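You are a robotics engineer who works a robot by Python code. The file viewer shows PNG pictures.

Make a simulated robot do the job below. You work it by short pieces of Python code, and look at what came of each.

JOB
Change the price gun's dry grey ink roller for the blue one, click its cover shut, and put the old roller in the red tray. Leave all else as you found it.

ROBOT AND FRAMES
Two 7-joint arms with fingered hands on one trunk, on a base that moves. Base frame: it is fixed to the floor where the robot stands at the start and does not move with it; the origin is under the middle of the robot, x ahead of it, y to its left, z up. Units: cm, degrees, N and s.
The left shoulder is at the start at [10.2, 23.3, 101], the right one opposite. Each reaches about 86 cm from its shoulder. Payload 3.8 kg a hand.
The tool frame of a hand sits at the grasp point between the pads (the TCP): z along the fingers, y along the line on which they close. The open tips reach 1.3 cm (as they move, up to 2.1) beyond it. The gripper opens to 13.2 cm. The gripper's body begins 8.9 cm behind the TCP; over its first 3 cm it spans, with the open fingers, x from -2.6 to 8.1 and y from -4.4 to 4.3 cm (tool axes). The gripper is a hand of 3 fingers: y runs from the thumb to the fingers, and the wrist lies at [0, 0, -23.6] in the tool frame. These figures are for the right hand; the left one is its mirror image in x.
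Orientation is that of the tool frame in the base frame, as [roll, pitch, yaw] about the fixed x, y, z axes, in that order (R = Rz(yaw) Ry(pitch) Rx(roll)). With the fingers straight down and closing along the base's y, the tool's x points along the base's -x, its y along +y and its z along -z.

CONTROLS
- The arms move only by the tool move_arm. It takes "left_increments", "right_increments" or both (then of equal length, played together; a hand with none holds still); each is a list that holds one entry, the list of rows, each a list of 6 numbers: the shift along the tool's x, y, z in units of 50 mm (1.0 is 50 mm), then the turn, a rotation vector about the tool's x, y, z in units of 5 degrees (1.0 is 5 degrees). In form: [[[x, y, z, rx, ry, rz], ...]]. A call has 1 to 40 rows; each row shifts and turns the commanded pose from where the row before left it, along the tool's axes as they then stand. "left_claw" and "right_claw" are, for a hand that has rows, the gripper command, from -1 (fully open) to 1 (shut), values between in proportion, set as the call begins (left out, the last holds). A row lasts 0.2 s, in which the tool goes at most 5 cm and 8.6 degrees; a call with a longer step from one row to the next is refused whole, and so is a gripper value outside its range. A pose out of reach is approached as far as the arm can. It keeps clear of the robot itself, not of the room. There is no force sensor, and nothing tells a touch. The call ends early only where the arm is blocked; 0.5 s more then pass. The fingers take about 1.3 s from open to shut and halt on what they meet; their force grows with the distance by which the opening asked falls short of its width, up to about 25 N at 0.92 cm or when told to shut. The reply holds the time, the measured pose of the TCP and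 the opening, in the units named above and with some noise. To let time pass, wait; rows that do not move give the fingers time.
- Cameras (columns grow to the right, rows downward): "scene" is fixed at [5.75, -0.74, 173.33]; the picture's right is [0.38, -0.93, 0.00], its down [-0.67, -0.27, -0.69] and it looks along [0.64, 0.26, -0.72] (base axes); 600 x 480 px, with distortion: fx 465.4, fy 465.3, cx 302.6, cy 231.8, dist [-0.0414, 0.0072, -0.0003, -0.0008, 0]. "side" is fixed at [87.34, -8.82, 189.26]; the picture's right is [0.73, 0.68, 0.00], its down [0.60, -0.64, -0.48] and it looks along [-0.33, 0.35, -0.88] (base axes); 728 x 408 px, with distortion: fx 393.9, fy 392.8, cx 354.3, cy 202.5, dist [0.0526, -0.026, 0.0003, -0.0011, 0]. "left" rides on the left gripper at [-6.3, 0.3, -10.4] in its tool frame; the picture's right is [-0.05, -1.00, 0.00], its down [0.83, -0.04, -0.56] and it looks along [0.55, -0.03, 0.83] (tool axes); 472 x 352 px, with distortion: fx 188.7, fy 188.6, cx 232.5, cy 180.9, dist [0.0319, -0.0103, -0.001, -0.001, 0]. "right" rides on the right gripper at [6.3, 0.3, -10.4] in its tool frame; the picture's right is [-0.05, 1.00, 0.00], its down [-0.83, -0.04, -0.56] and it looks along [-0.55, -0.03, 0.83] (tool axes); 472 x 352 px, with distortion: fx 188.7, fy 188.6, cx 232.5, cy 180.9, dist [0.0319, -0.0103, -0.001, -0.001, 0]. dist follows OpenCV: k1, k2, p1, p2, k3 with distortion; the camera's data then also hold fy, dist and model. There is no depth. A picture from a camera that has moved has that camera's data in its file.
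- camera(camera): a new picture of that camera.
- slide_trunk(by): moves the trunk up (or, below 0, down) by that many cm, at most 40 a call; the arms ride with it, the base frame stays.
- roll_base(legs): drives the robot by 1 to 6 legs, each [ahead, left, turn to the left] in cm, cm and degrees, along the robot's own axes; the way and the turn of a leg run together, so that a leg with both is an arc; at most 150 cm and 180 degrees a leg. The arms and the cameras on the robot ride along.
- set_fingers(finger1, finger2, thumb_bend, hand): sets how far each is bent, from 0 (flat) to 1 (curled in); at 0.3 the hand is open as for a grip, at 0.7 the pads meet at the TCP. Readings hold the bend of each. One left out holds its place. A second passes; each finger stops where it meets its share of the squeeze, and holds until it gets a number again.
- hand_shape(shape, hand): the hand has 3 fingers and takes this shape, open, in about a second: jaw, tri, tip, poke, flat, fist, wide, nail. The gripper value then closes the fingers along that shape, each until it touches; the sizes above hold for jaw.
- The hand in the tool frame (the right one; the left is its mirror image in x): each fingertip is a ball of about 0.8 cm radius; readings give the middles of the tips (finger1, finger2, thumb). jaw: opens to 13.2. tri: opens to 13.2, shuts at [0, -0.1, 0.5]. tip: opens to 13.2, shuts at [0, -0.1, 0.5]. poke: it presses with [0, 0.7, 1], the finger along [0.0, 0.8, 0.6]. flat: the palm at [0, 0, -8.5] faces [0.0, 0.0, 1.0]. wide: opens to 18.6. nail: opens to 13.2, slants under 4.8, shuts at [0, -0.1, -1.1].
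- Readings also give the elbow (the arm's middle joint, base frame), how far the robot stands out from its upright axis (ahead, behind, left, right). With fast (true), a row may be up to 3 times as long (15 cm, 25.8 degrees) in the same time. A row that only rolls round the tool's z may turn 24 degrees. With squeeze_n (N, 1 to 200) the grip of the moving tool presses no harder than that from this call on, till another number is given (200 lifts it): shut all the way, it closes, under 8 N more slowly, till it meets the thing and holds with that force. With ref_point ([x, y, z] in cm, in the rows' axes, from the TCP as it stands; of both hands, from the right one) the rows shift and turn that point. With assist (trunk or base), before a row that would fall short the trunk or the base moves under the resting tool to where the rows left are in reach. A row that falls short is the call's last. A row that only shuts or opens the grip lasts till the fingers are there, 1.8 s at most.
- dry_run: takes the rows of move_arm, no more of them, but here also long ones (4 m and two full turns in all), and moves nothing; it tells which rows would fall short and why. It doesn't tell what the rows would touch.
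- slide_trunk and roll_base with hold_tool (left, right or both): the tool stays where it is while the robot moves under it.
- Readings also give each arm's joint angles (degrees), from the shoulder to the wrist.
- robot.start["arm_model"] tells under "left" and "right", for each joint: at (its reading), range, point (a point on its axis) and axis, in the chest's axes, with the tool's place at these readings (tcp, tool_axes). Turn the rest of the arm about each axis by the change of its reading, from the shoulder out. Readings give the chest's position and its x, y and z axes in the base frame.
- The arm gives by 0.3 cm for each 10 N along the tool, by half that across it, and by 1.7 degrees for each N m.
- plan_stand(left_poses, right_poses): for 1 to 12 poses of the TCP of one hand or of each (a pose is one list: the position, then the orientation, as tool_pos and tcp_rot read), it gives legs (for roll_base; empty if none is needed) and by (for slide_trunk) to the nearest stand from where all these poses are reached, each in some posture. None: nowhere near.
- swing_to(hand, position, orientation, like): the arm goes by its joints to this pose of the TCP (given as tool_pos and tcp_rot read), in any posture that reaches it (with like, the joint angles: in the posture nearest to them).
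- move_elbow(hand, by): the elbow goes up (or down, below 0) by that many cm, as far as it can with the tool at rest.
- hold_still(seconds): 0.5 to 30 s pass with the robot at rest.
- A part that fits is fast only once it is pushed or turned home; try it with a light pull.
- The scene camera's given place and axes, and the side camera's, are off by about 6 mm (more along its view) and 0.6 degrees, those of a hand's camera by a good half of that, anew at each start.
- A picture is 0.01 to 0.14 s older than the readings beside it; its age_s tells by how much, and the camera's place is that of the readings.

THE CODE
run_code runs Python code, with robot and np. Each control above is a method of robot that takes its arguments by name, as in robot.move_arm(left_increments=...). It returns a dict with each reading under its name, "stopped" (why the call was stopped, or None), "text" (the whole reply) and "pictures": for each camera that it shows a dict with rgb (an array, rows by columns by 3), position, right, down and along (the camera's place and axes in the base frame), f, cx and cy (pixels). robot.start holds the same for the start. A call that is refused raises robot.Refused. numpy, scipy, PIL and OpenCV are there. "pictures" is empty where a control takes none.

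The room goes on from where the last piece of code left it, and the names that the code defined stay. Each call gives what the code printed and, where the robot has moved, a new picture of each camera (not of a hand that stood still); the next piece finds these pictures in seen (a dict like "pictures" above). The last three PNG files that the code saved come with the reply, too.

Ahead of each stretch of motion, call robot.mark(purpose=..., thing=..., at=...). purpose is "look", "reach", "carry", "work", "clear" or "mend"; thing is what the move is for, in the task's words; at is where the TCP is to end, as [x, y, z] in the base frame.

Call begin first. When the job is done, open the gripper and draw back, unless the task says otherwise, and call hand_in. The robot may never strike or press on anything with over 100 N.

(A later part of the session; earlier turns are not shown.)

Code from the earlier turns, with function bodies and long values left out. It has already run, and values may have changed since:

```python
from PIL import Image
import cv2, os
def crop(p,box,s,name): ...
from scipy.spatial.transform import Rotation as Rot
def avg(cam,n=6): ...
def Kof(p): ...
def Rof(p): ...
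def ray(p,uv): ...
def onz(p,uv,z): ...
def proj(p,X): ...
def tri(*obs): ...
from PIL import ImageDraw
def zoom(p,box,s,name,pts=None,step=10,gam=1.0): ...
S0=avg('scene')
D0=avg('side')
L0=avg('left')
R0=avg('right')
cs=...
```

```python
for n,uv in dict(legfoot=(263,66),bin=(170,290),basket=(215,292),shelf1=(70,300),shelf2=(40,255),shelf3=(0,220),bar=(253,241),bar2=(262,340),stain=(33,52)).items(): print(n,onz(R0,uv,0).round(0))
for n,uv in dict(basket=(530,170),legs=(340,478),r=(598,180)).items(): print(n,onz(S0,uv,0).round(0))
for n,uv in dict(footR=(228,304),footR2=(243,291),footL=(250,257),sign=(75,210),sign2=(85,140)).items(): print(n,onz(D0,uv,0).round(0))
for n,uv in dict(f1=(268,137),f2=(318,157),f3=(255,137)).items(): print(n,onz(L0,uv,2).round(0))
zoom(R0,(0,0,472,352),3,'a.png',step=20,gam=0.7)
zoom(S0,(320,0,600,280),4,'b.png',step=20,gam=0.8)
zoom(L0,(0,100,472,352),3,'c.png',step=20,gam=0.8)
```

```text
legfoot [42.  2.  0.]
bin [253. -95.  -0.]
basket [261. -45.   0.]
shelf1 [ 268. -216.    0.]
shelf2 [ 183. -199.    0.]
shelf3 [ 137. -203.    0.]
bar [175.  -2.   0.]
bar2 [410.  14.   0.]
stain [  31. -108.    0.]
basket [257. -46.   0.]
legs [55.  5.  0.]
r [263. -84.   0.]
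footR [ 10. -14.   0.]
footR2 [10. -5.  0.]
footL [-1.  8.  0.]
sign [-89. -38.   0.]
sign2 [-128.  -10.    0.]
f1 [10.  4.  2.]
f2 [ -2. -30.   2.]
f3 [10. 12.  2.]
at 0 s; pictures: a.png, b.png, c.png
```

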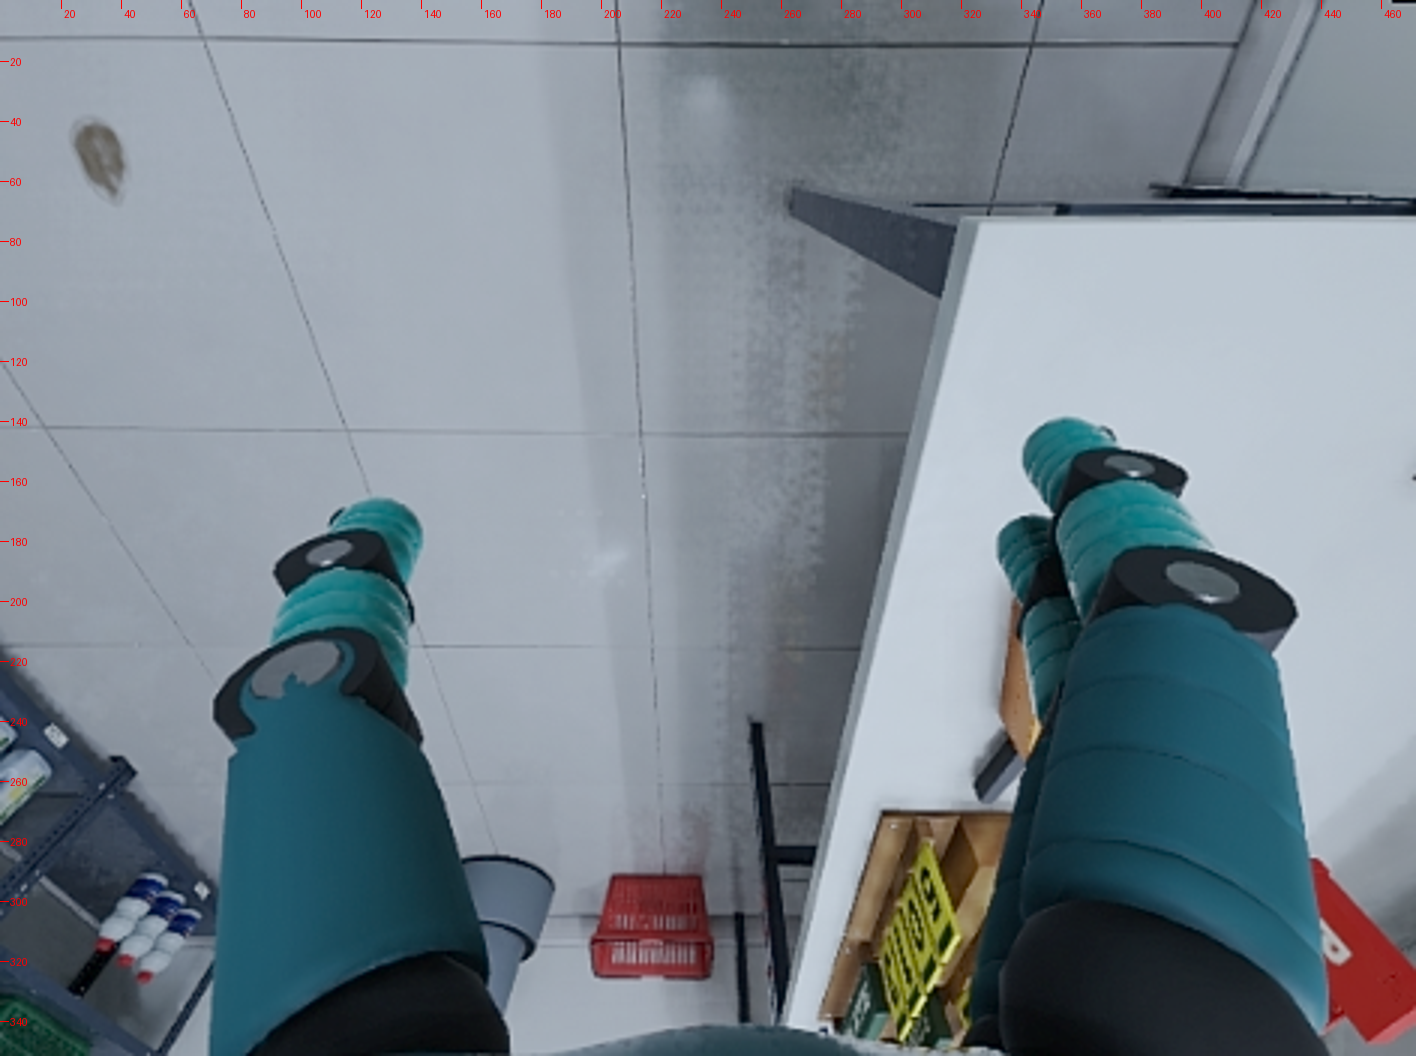

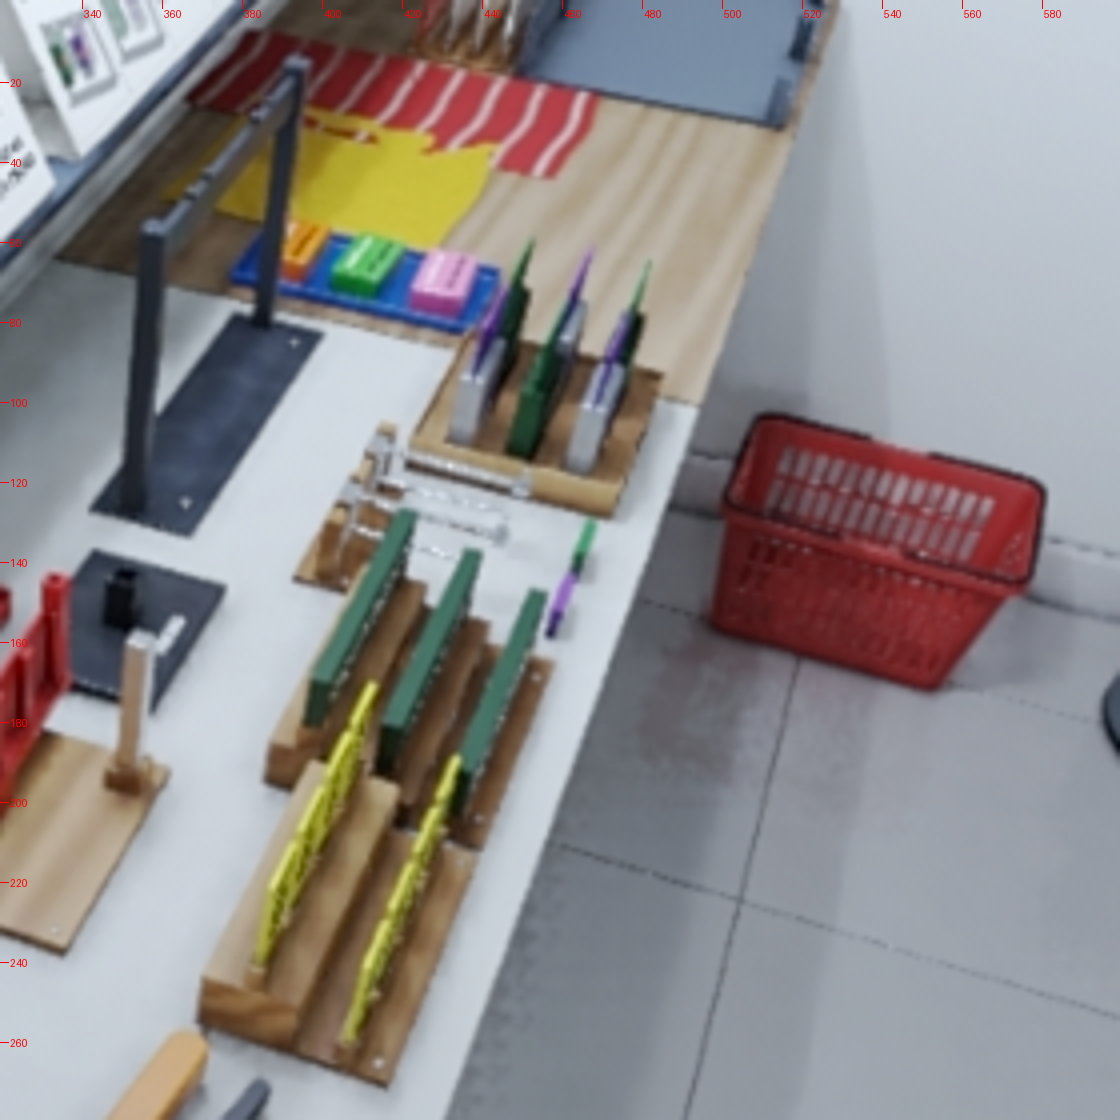

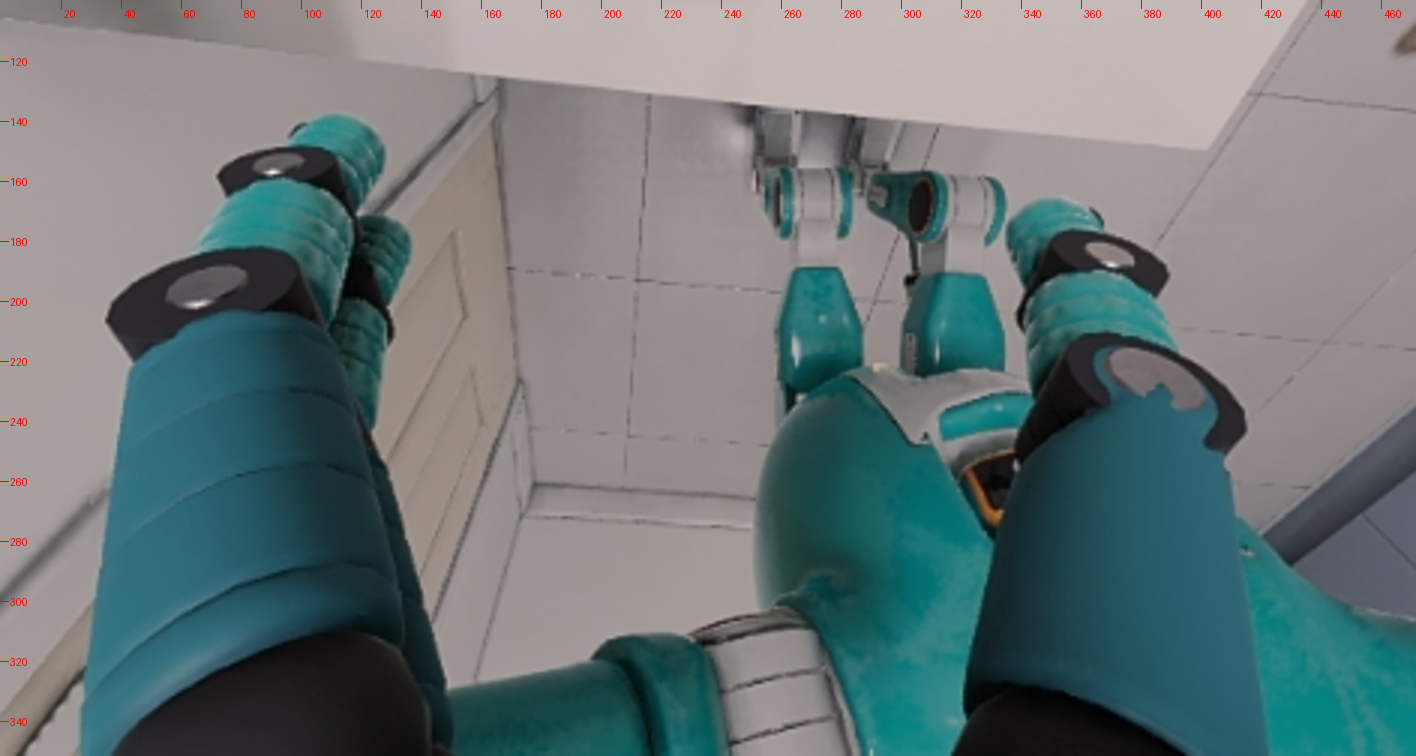

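```python
from scipy.optimize import least_squares
AM=robot.start['arm_model']
def chest_of(r): return np.array(r['chest position']),np.array(r['chest axes']).T
def fk(h,q,chest):
    m=AM[h];R=np.eye(3);t=np.zeros(3);pts=[]
    for i in range(7):
        p=np.array(m['point'][i]);a=np.array(m['axis'][i]);a=a/np.linalg.norm(a)
        pts.append(R@p+t)
        Ri=Rot.from_rotvec(a*np.radians(q[i]-m['at'][i])).as_matrix()
        t=R@(p-Ri@p)+t;R=R@Ri
    c,C=chest
    return c+C@(R@np.array(m['tcp'])+t),C@R@np.array(m['tool_axes']).T,np.array([c+C@p for p in pts])
ch0=chest_of(robot.start)
print(fk('left',AM['left']['at'],ch0))
def ik(h,p,R,chest,q0=None,w=0.01):
    m=AM[h];rg=np.array(m['range']);q0=np.clip(np.array(m['at'] if q0 is None else q0,float),rg[:,0]+.1,rg[:,1]-.1)
    def f(q):
        a,B,_=fk(h,q,chest)
        return np.r_[a-p,30*Rot.from_matrix(B@R.T).as_rotvec(),w*0.1*(q-q0)]
    s=least_squares(f,q0,bounds=(rg[:,0],rg[:,1]))
    return s.x,np.linalg.norm(s.fun[:6]),fk(h,s.x,chest)[2]
def Rz(a): return Rot.from_euler('z',a,degrees=True).as_matrix()
def chest_at(x,y,hd,ch=ch0): return np.array([x,y,0])+Rz(hd)@ch[0],Rz(hd)@ch[1]
def frame(z,x):
    z=np.array(z,float);z/=np.linalg.norm(z);x=np.array(x,float);x=x-z*(x@z);x/=np.linalg.norm(x)
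    return np.c_[x,np.cross(z,x),z]
def down(yaw): return frame([0,0,-1],[np.cos(np.radians(yaw)),np.sin(np.radians(yaw)),0])
poses=[('left','rib',[63.5,10.3,89.5],down(8.7)),('left','ribup',[63.5,10.3,98],down(8.7)),('left','coverdown',[64,26,88],down(8.7)),('left','pin',[59,8,88],down(8.7)),('left','blue',[49.6,27.7,88],down(8.7)),('left','blueup',[49.6,27.7,94],down(8.7)),
('right','handle',[73.5,13.5,88],frame([-.47,0.1,-.88],[0,-1,0])),('right','old',[76,24,88],down(-90)),('right','tray',[113,43,89],frame([-.1,.7,-.7],[0,-1,0])),('right','tray2',[113,43,89],frame([-.1,.7,-.7],[0,1,0]))]
for st in [(72,-38,87),(76,-36,87),(72,-38,78)]:
    print(st)
    for h,n,p,R in poses:
        q,e,pts=ik(h,np.array(p),R,chest_at(*st))
        print('  ',n,q.round(0),round(e,2),'elbow',pts[3].round(0))
print(robot.plan_stand(right_poses=[[113,43,89]+list(Rot.from_matrix(poses[-2][3]).as_euler('xyz',degrees=True))],left_poses=[[49.6,27.7,88,180,0,8.7]]))
```

```text
(array([ 43.982575,  27.74    , 101.995309]), array([[-1.00008431e+00, -1.07500000e-04,  2.22410000e-04],
       [ 0.00000000e+00,  1.00000000e+00, -2.00000000e-04],
       [-2.22410000e-04, -1.68660000e-04, -1.00008431e+00]]), array([[  7.1566  ,  17.41    ,  99.105   ],
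       [ 10.182233,  23.3     , 101.042533],
       [ 14.803019,  31.34    , 103.789623],
       [ 27.500871,  48.48    , 111.729539],
       [ 34.063973,  43.14    , 117.021631],
       [ 43.98504 ,  27.75    , 125.628528],
       [ 43.978775,  27.74    , 120.129991]]))
(72, -38, 87)
   rib [132.  64. -76. 108. -72.  94.  86.] 0.0 elbow [ 35.   1. 110.]
   ribup [143.  63. -78. 100. -64. 100.  82.] 0.0 elbow [ 36.  -0. 115.]
   coverdown [129.  47. -77.  64. -81.  97.  58.] 0.0 elbow [ 44.   5. 107.]
   pin [128.  73. -75. 117. -72.  93.  86.] 0.0 elbow [ 31.  -1. 109.]
   blue [124.  62. -76.  66. -82.  98.  44.] 0.0 elbow [ 35.   2. 107.]
   blueup [131.  60. -76.  59. -81. 105.  41.] 0.0 elbow [ 37.   2. 110.]
   handle [109.  53. -51. 105.  94. -80. -16.] 0.0 elbow [111.  -0.  99.]
   old [ 128.   32.  -69.   56.   92. -101.  -40.] 0.0 elbow [ 96.   3. 106.]
   tray [110.  64. -60.  48.  86. -53. -81.] 0.0 elbow [115.  -3. 101.]
   tray2 [ 143.   58. -147.   48.  -12.   30. -107.] 0.0 elbow [111.  -2. 112.]
(76, -36, 87)
   rib [131.  72. -75. 115. -71.  94.  85.] 0.0 elbow [ 35.   1. 110.]
   ribup [142.  71. -76. 107. -62. 101.  82.] 0.0 elbow [ 36.  -0. 115.]
   coverdown [127.  56. -76.  75. -80.  97.  60.] 0.0 elbow [ 43.   5. 107.]
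   pin [127.  81. -73. 123. -71.  93.  83.] 0.0 elbow [ 31.  -3. 109.]
   blue [122.  70. -75.  72. -81.  98.  43.] 0.0 elbow [ 35.   2. 107.]
   blueup [129.  68. -75.  67. -80. 105.  41.] 0.0 elbow [ 37.   2. 110.]
   handle [111.  48. -53. 106.  91. -80.  -9.] 0.0 elbow [112.   3.  99.]
   old [ 129.   28.  -69.   57.   93. -101.  -35.] 0.0 elbow [ 98.   5. 106.]
   tray [108.  68. -60.  63.  80. -53. -67.] 0.0 elbow [121.  -3. 102.]
   tray2 [ 150.   65. -147.   80.   50.   -6. -172.] 6.32 elbow [117.  -4. 115.]
(72, -38, 78)
   rib [129.  77. -75. 117. -71.  94.  90.] 0.0 elbow [ 35.   3. 110.]
   ribup [141.  76. -76. 108. -62. 102.  87.] 0.0 elbow [ 36.   2. 114.]
   coverdown [125.  63. -76.  78. -80.  97.  64.] 0.0 elbow [ 41.   7. 107.]
   pin [125.  87. -73. 125. -71.  93.  88.] 0.0 elbow [ 30.  -0. 109.]
   blue [120.  79. -74.  78. -80.  98.  48.] 0.0 elbow [ 33.   3. 107.]
   blueup [127.  77. -74.  72. -80. 105.  46.] 0.0 elbow [ 35.   3. 109.]
   handle [114.  40. -55.  94.  94. -80. -22.] 0.0 elbow [109.  -3. 100.]
   old [135.  11. -72.  29.  93. -99. -55.] 0.0 elbow [ 91.  -2. 107.]
   tray [ 121.   39.  -64.   16.   95.  -53. -100.] 0.01 elbow [108.  -2. 103.]
   tray2 [121.  40. -65.  16.  96. -53.  80.] 0.0 elbow [108.  -2. 103.]
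{'stopped': None, 'text': 'legs: [[75.0, -15.0, 0.0], [0.0, 0.0, 60.0]]\nby: 10.0', 'legs': [[75.0, -15.0, 0.0], [0.0, 0.0, 60.0]], 'by': 10.0, 'pictures': {}}
at 0 s; pictures: scene, side
```

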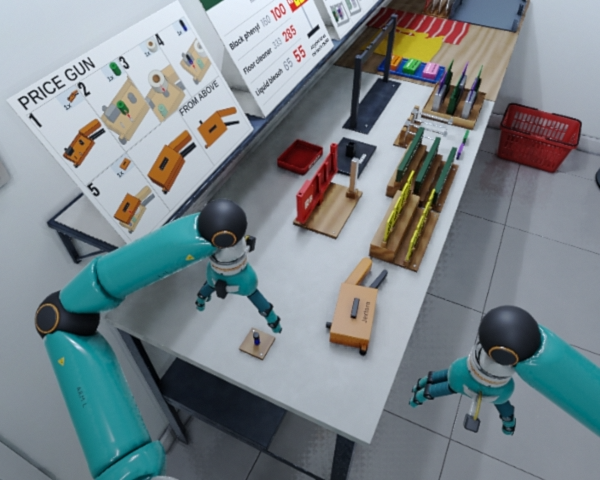

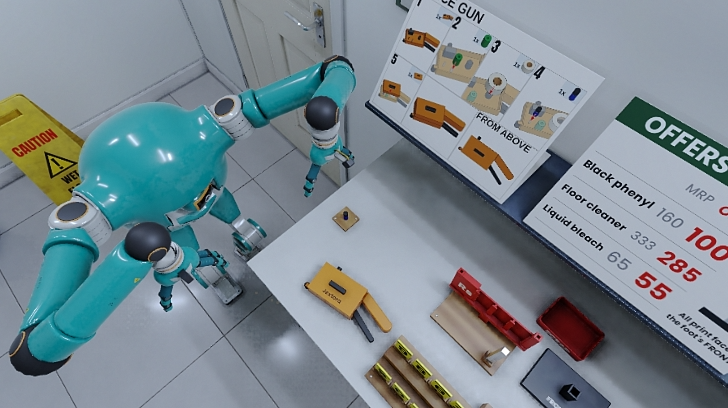

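```python
print('yellow top',tri((S0,(387.5,222)),(D0,(398.5,340))))
print('chest front',onz(D0,(226,175),100),onz(D0,(226,190),85),onz(D0,(240,213),45))
print('green',onz(S0,(399,181),88.5),onz(S0,(437,203),85.5))
for z in (92,94,96): print(z,onz(S0,(399,169),z),onz(S0,(437,191),z-3))
robot.mark(purpose='reach',thing='price gun',at=[44,27.7,112])
r=robot.slide_trunk(by=10)
print(r['text'])
ch1=chest_of(r)
for st in [(75,-36,87),(76,-33,87)]:
    print(st)
    for h,n,p,R in poses[:-1]:
        q,e,pts=ik(h,np.array(p),R,chest_at(*st,ch1))
        print('  ',n,q.round(0),round(e,2),'elbow',pts[3].round(0))
```

```text
yellow top (array([83.72,  9.51, 96.9 ]), [0.03, 0.03])
chest front [ 22.83649626   9.76874059 100.        ] [16.35403578  9.48851418 85.        ] [ 2.04227916 13.56122155 45.        ]
green [109.43716256  11.85315861  88.5       ] [107.83637938   0.16289197  85.5       ]
92 [110.22569707  12.57642665  92.        ] [108.62910983   1.03952697  89.        ]
94 [107.65651726  12.24896011  94.        ] [106.1891926    0.99732308  91.        ]
96 [105.08733745  11.92149358  96.        ] [103.74927537   0.95511919  93.        ]
clock: 1.8
left_tool_pos: [44.07, 27.74, 111.87]
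left_tcp_rot: [-179.9, -0.1, 180.0]
left_grip_width: 13.18
left_shape: jaw
left_bend: [0.3, 0.3, 0.3]
left_fingertips: [[-1.25, 7.41, 0.51], [1.22, 7.43, 0.46], [-0.01, -7.54, 0.44]]
left_joint angles: [120.3, 82.7, -57.3, 101.8, -65.2, 115.2, -35.4]
left_elbow: [26.8, 47.78, 121.84]
right_tool_pos: [42.0, -13.36, 110.24]
right_tcp_rot: [-180.0, -0.3, 179.9]
right_grip_width: 13.2
right_shape: jaw
right_bend: [0.3, 0.3, 0.3]
right_fingertips: [[1.14, 7.39, 0.46], [-1.21, 7.37, 0.46], [0.01, -7.53, 0.38]]
right_joint angles: [118.8, 60.5, -49.6, 106.0, 113.9, -115.2, -9.3]
right_elbow: [34.77, -38.81, 120.14]
trunk travel left (down, up): [-40.0, 8.2]
robot x, y, heading: [0.19, -0.06, 0.2]
stands out: [52.8, 28.0, 54.7, 46.1]
chest position: [3.53, -0.05, 110.05]
chest axes: [[0.9142, 0.0, -0.4054], [0.0, 1.0, -0.0001], [0.4054, 0.0001, 0.9142]]
(75, -36, 87)
   rib [110.  64. -77. 114. -83.  85.  86.] 0.0 elbow [ 35.   1. 115.]
   ribup [122.  67. -79. 111. -72.  90.  83.] 0.0 elbow [ 36.  -1. 121.]
   coverdown [111.  48. -80.  71. -84.  87.  58.] 0.0 elbow [ 43.   4. 113.]
   pin [105.  73. -76. 122. -85.  83.  84.] 0.0 elbow [ 31.  -2. 115.]
   blue [106.  62. -79.  69. -83.  86.  42.] 0.0 elbow [ 36.   1. 113.]
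   blueup [112.  63. -79.  68. -81.  92.  41.] 0.0 elbow [ 36.   1. 116.]
   handle [ 94.  46. -61. 104.  84. -69. -15.] 0.0 elbow [112.   0. 105.]
   old [113.  24. -74.  55.  90. -91. -38.] 0.0 elbow [ 98.   3. 111.]
   tray [ 93.  59. -64.  53.  83. -42. -74.] 0.0 elbow [118.  -3. 108.]
(76, -33, 87)
   rib [109.  68. -76. 121. -83.  85.  89.] 0.0 elbow [ 35.   3. 115.]
   ribup [123.  70. -79. 118. -71.  89.  86.] 0.0 elbow [ 35.   1. 121.]
   coverdown [109.  54. -79.  82. -84.  86.  64.] 0.0 elbow [ 41.   6. 113.]
   pin [104.  77. -76. 129. -85.  83.  87.] 0.0 elbow [ 31.  -1. 115.]
   blue [105.  68. -79.  80. -83.  85.  46.] 0.0 elbow [ 34.   2. 114.]
   blueup [111.  70. -78.  78. -80.  91.  45.] 0.0 elbow [ 34.   2. 116.]
   handle [ 94.  46. -61. 110.  81. -70.  -9.] 0.0 elbow [113.   3. 105.]
   old [112.  27. -73.  65.  90. -91. -31.] 0.0 elbow [100.   6. 111.]
   tray [ 91.  65. -65.  67.  77. -41. -62.] 0.0 elbow [122.  -3. 108.]
at 2 s; pictures: scene, right, left, side
```

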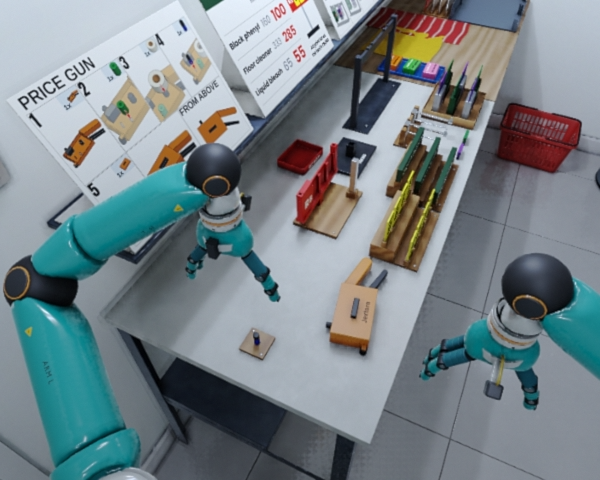

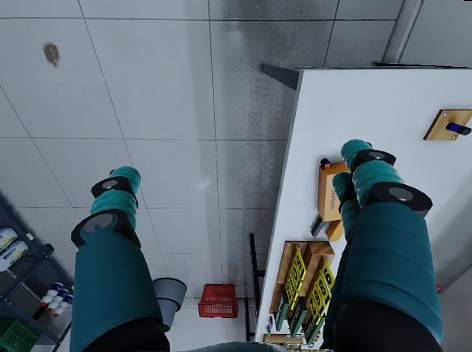

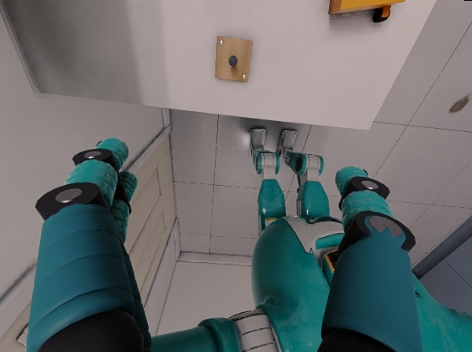

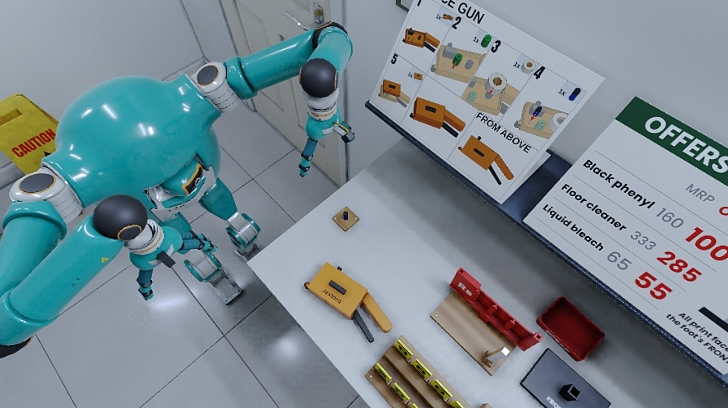

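```python
L1=avg('left');R1=avg('right')
def twist(cur,goal):
    th=np.radians(goal[2]-cur[2]); d=Rz(-cur[2])[:2,:2]@(np.array(goal[:2])-cur[:2])
    V=np.array([[np.sin(th),-(1-np.cos(th))],[1-np.cos(th),np.sin(th)]])/th
    return np.r_[np.linalg.solve(V,d),np.degrees(th)]
goal=[75,-36,87]
cur=np.array(r['robot x, y, heading']); tw=twist(cur,goal); print(tw)
robot.mark(purpose='reach',thing='price gun',at=[49.6,9.4,111.9])
r=robot.roll_base(legs=[(tw/2).tolist()])
cur=np.array(r['robot x, y, heading']); print(cur,r['stopped'])
tw2=twist(cur,goal); print(tw2)
if r['stopped'] is None and np.linalg.norm(tw2-tw/2)<6:
    Rm=avg('right',3);Lm=avg('left',3)
    r=robot.roll_base(legs=[tw2.tolist()])
print(r['text'])
```

```text
[ 32.4011261  -85.56829396  86.8       ]
[ 29.78 -32.77  42.9 ] None
[ 16.62778978 -43.39748764  44.1       ]
clock: 10.6
left_tool_pos: [49.73, 9.48, 112.0]
left_tcp_rot: [180.0, 0.0, -93.1]
left_grip_width: 13.18
left_shape: jaw
left_bend: [0.3, 0.3, 0.3]
left_fingertips: [[-1.25, 7.41, 0.51], [1.22, 7.43, 0.46], [-0.01, -7.54, 0.44]]
left_joint angles: [120.4, 82.7, -57.3, 101.7, -65.2, 115.3, -35.4]
left_elbow: [28.55, -6.99, 121.9]
right_tool_pos: [90.52, 5.23, 110.21]
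right_tcp_rot: [-179.9, 0.1, -93.1]
right_grip_width: 13.2
right_shape: jaw
right_bend: [0.3, 0.3, 0.3]
right_fingertips: [[1.14, 7.39, 0.46], [-1.21, 7.37, 0.46], [0.01, -7.53, 0.38]]
right_joint angles: [118.8, 60.7, -49.5, 106.1, 113.9, -115.2, -9.3]
right_elbow: [115.68, -3.12, 120.28]
trunk travel left (down, up): [-40.0, 8.2]
robot x, y, heading: [75.05, -35.75, 87.0]
stands out: [52.7, 28.0, 54.7, 46.1]
chest position: [75.2, -32.49, 110.0]
chest axes: [[0.0496, 0.9131, -0.4047], [-0.9985, 0.054, -0.0004], [0.0215, 0.4041, 0.9145]]
at 11 s; pictures: scene, right, left, side
```

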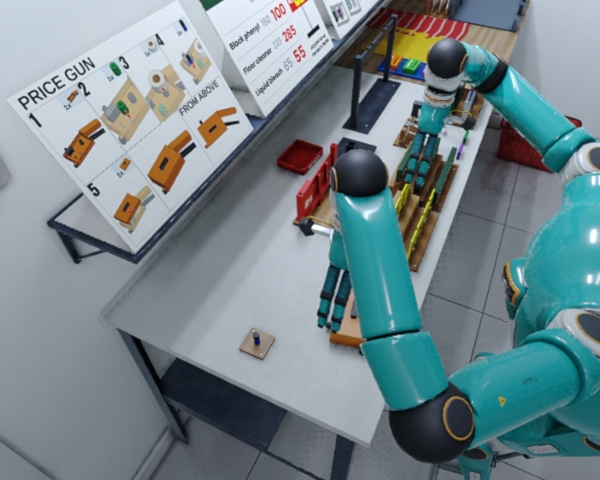

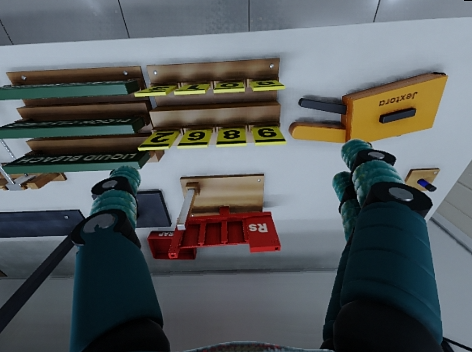

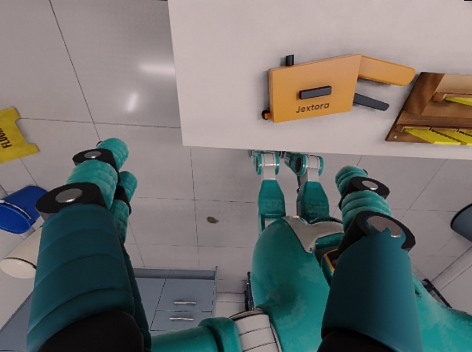

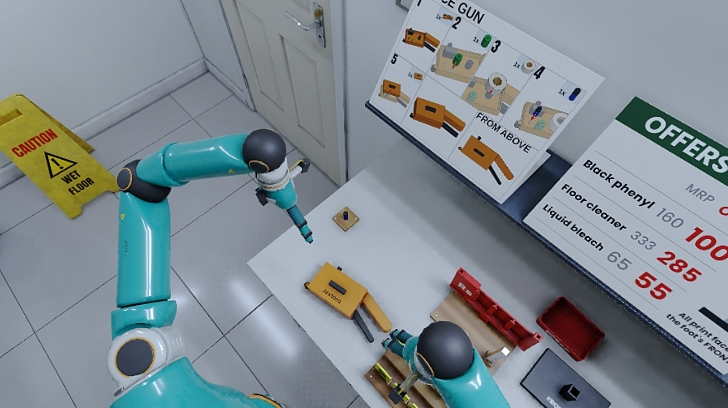

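```python
L2=avg('left');R2=avg('right')
zoom(L2,(255,45,425,135),8,'a.png')
zoom(R2,(280,60,460,200),7,'b.png')
zoom(Lm,(150,0,472,180),4,'c.png')
for i in range(5):
    q=robot.camera(camera='left'); print(q['pictures']['left']['position'],q['pictures']['left']['along'],q.keys())
```

```text
[ 49.57  15.87 122.48] [ 7.000e-04 -5.561e-01 -8.311e-01] dict_keys(['stopped', 'text', 'taken', 'pictures'])
[ 49.57  15.87 122.48] [ 7.000e-04 -5.561e-01 -8.311e-01] dict_keys(['stopped', 'text', 'taken', 'pictures'])
[ 49.57  15.87 122.48] [ 7.000e-04 -5.561e-01 -8.311e-01] dict_keys(['stopped', 'text', 'taken', 'pictures'])
[ 49.57  15.87 122.48] [ 7.000e-04 -5.561e-01 -8.311e-01] dict_keys(['stopped', 'text', 'taken', 'pictures'])
[ 49.57  15.87 122.48] [ 7.000e-04 -5.561e-01 -8.311e-01] dict_keys(['stopped', 'text', 'taken', 'pictures'])
at 11 s; pictures: a.png, b.png, c.png
```

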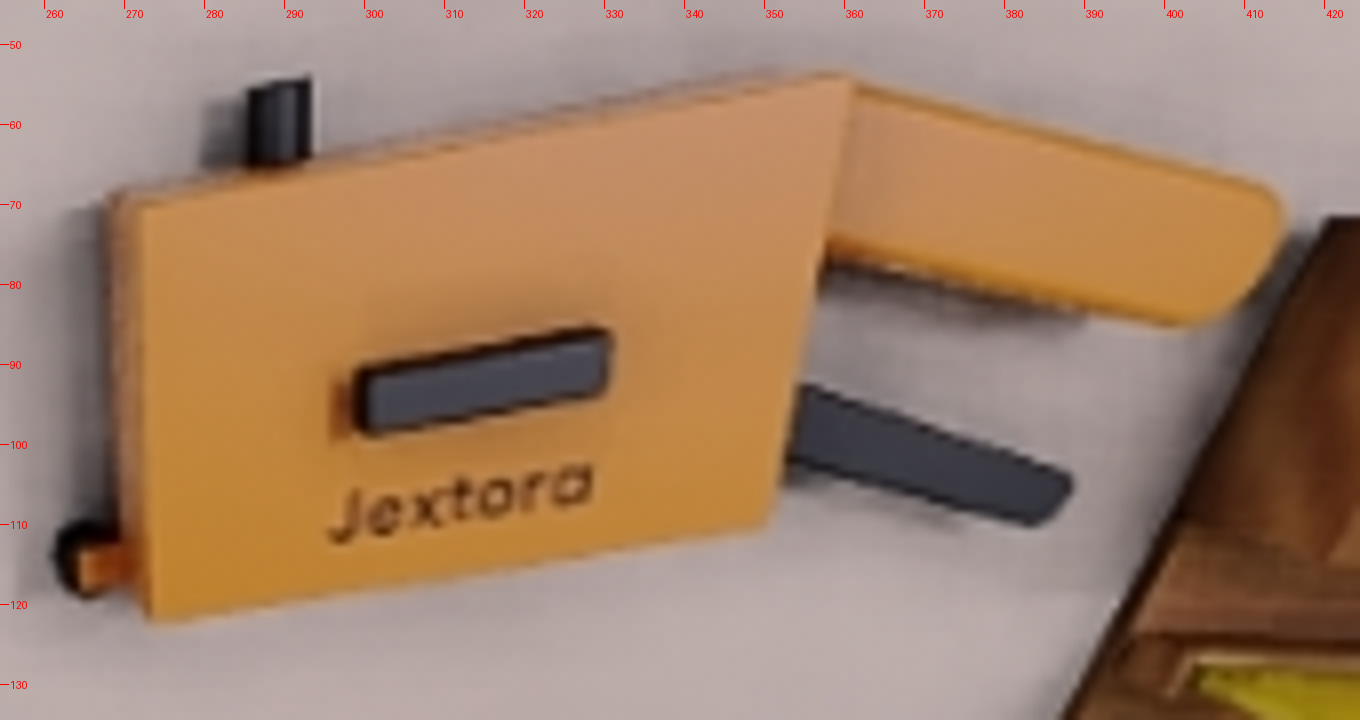

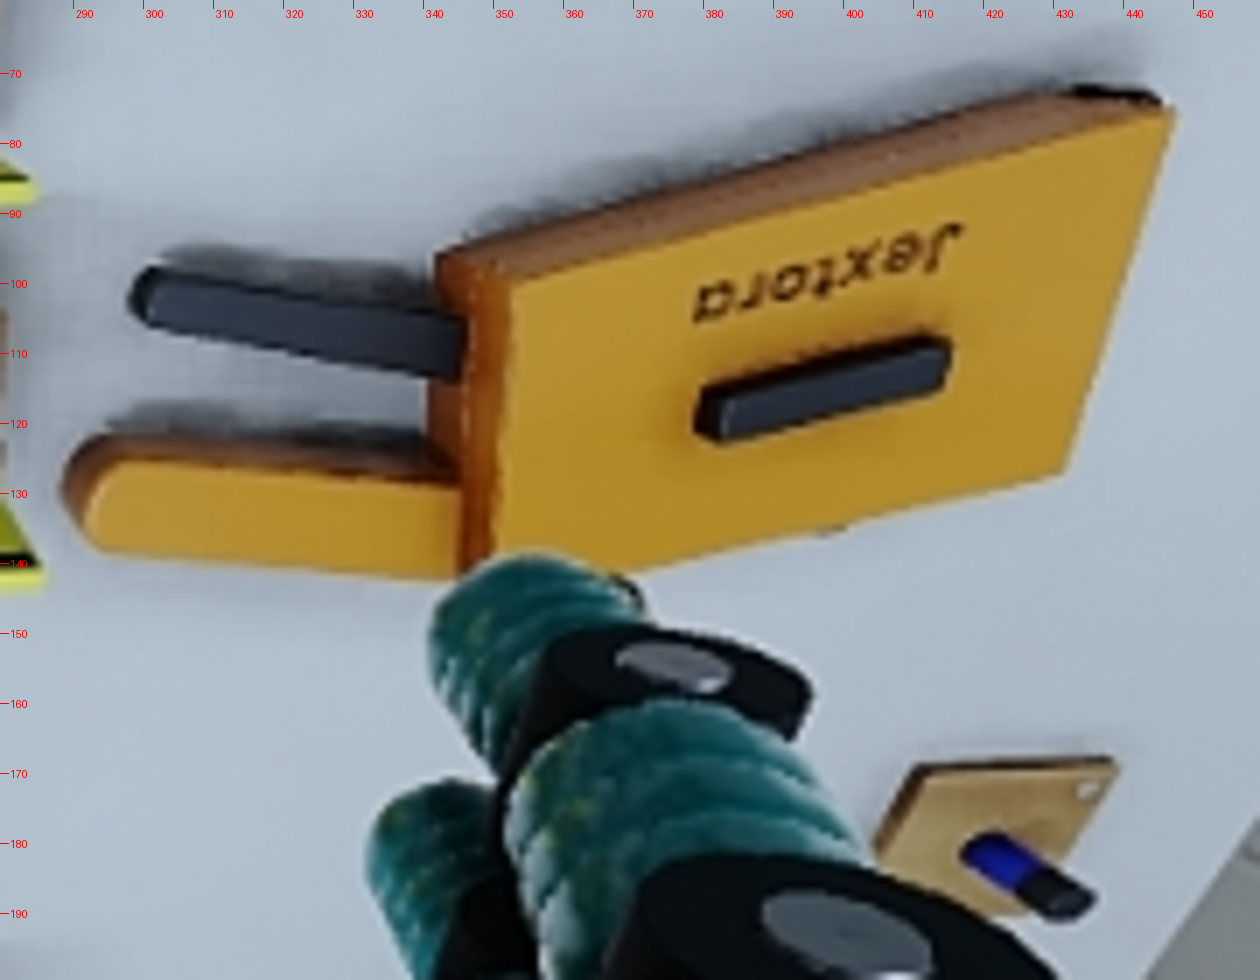

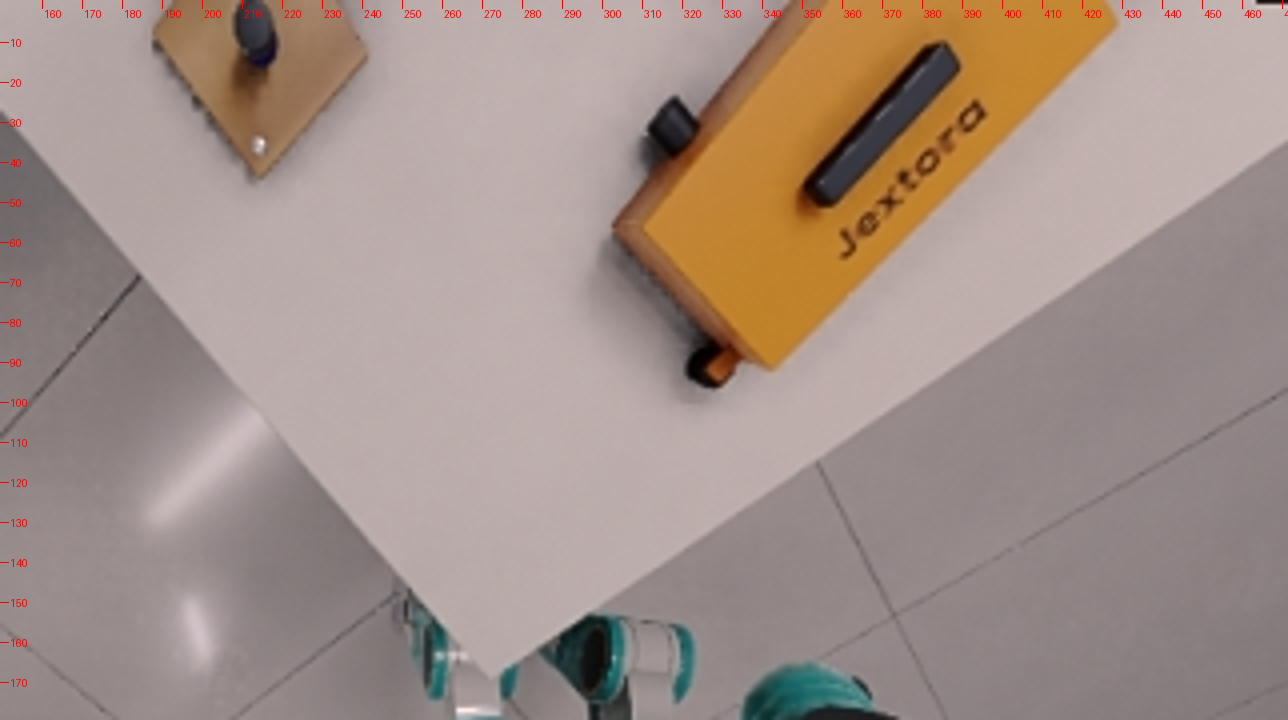

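```python
zoom(L1,(200,0,420,140),6,'a.png')
zoom(R1,(280,55,472,250),6,'b.png')
zoom(Rm,(240,0,472,220),5,'c.png')
```

```text
at 11 s; pictures: a.png, b.png, c.png
```

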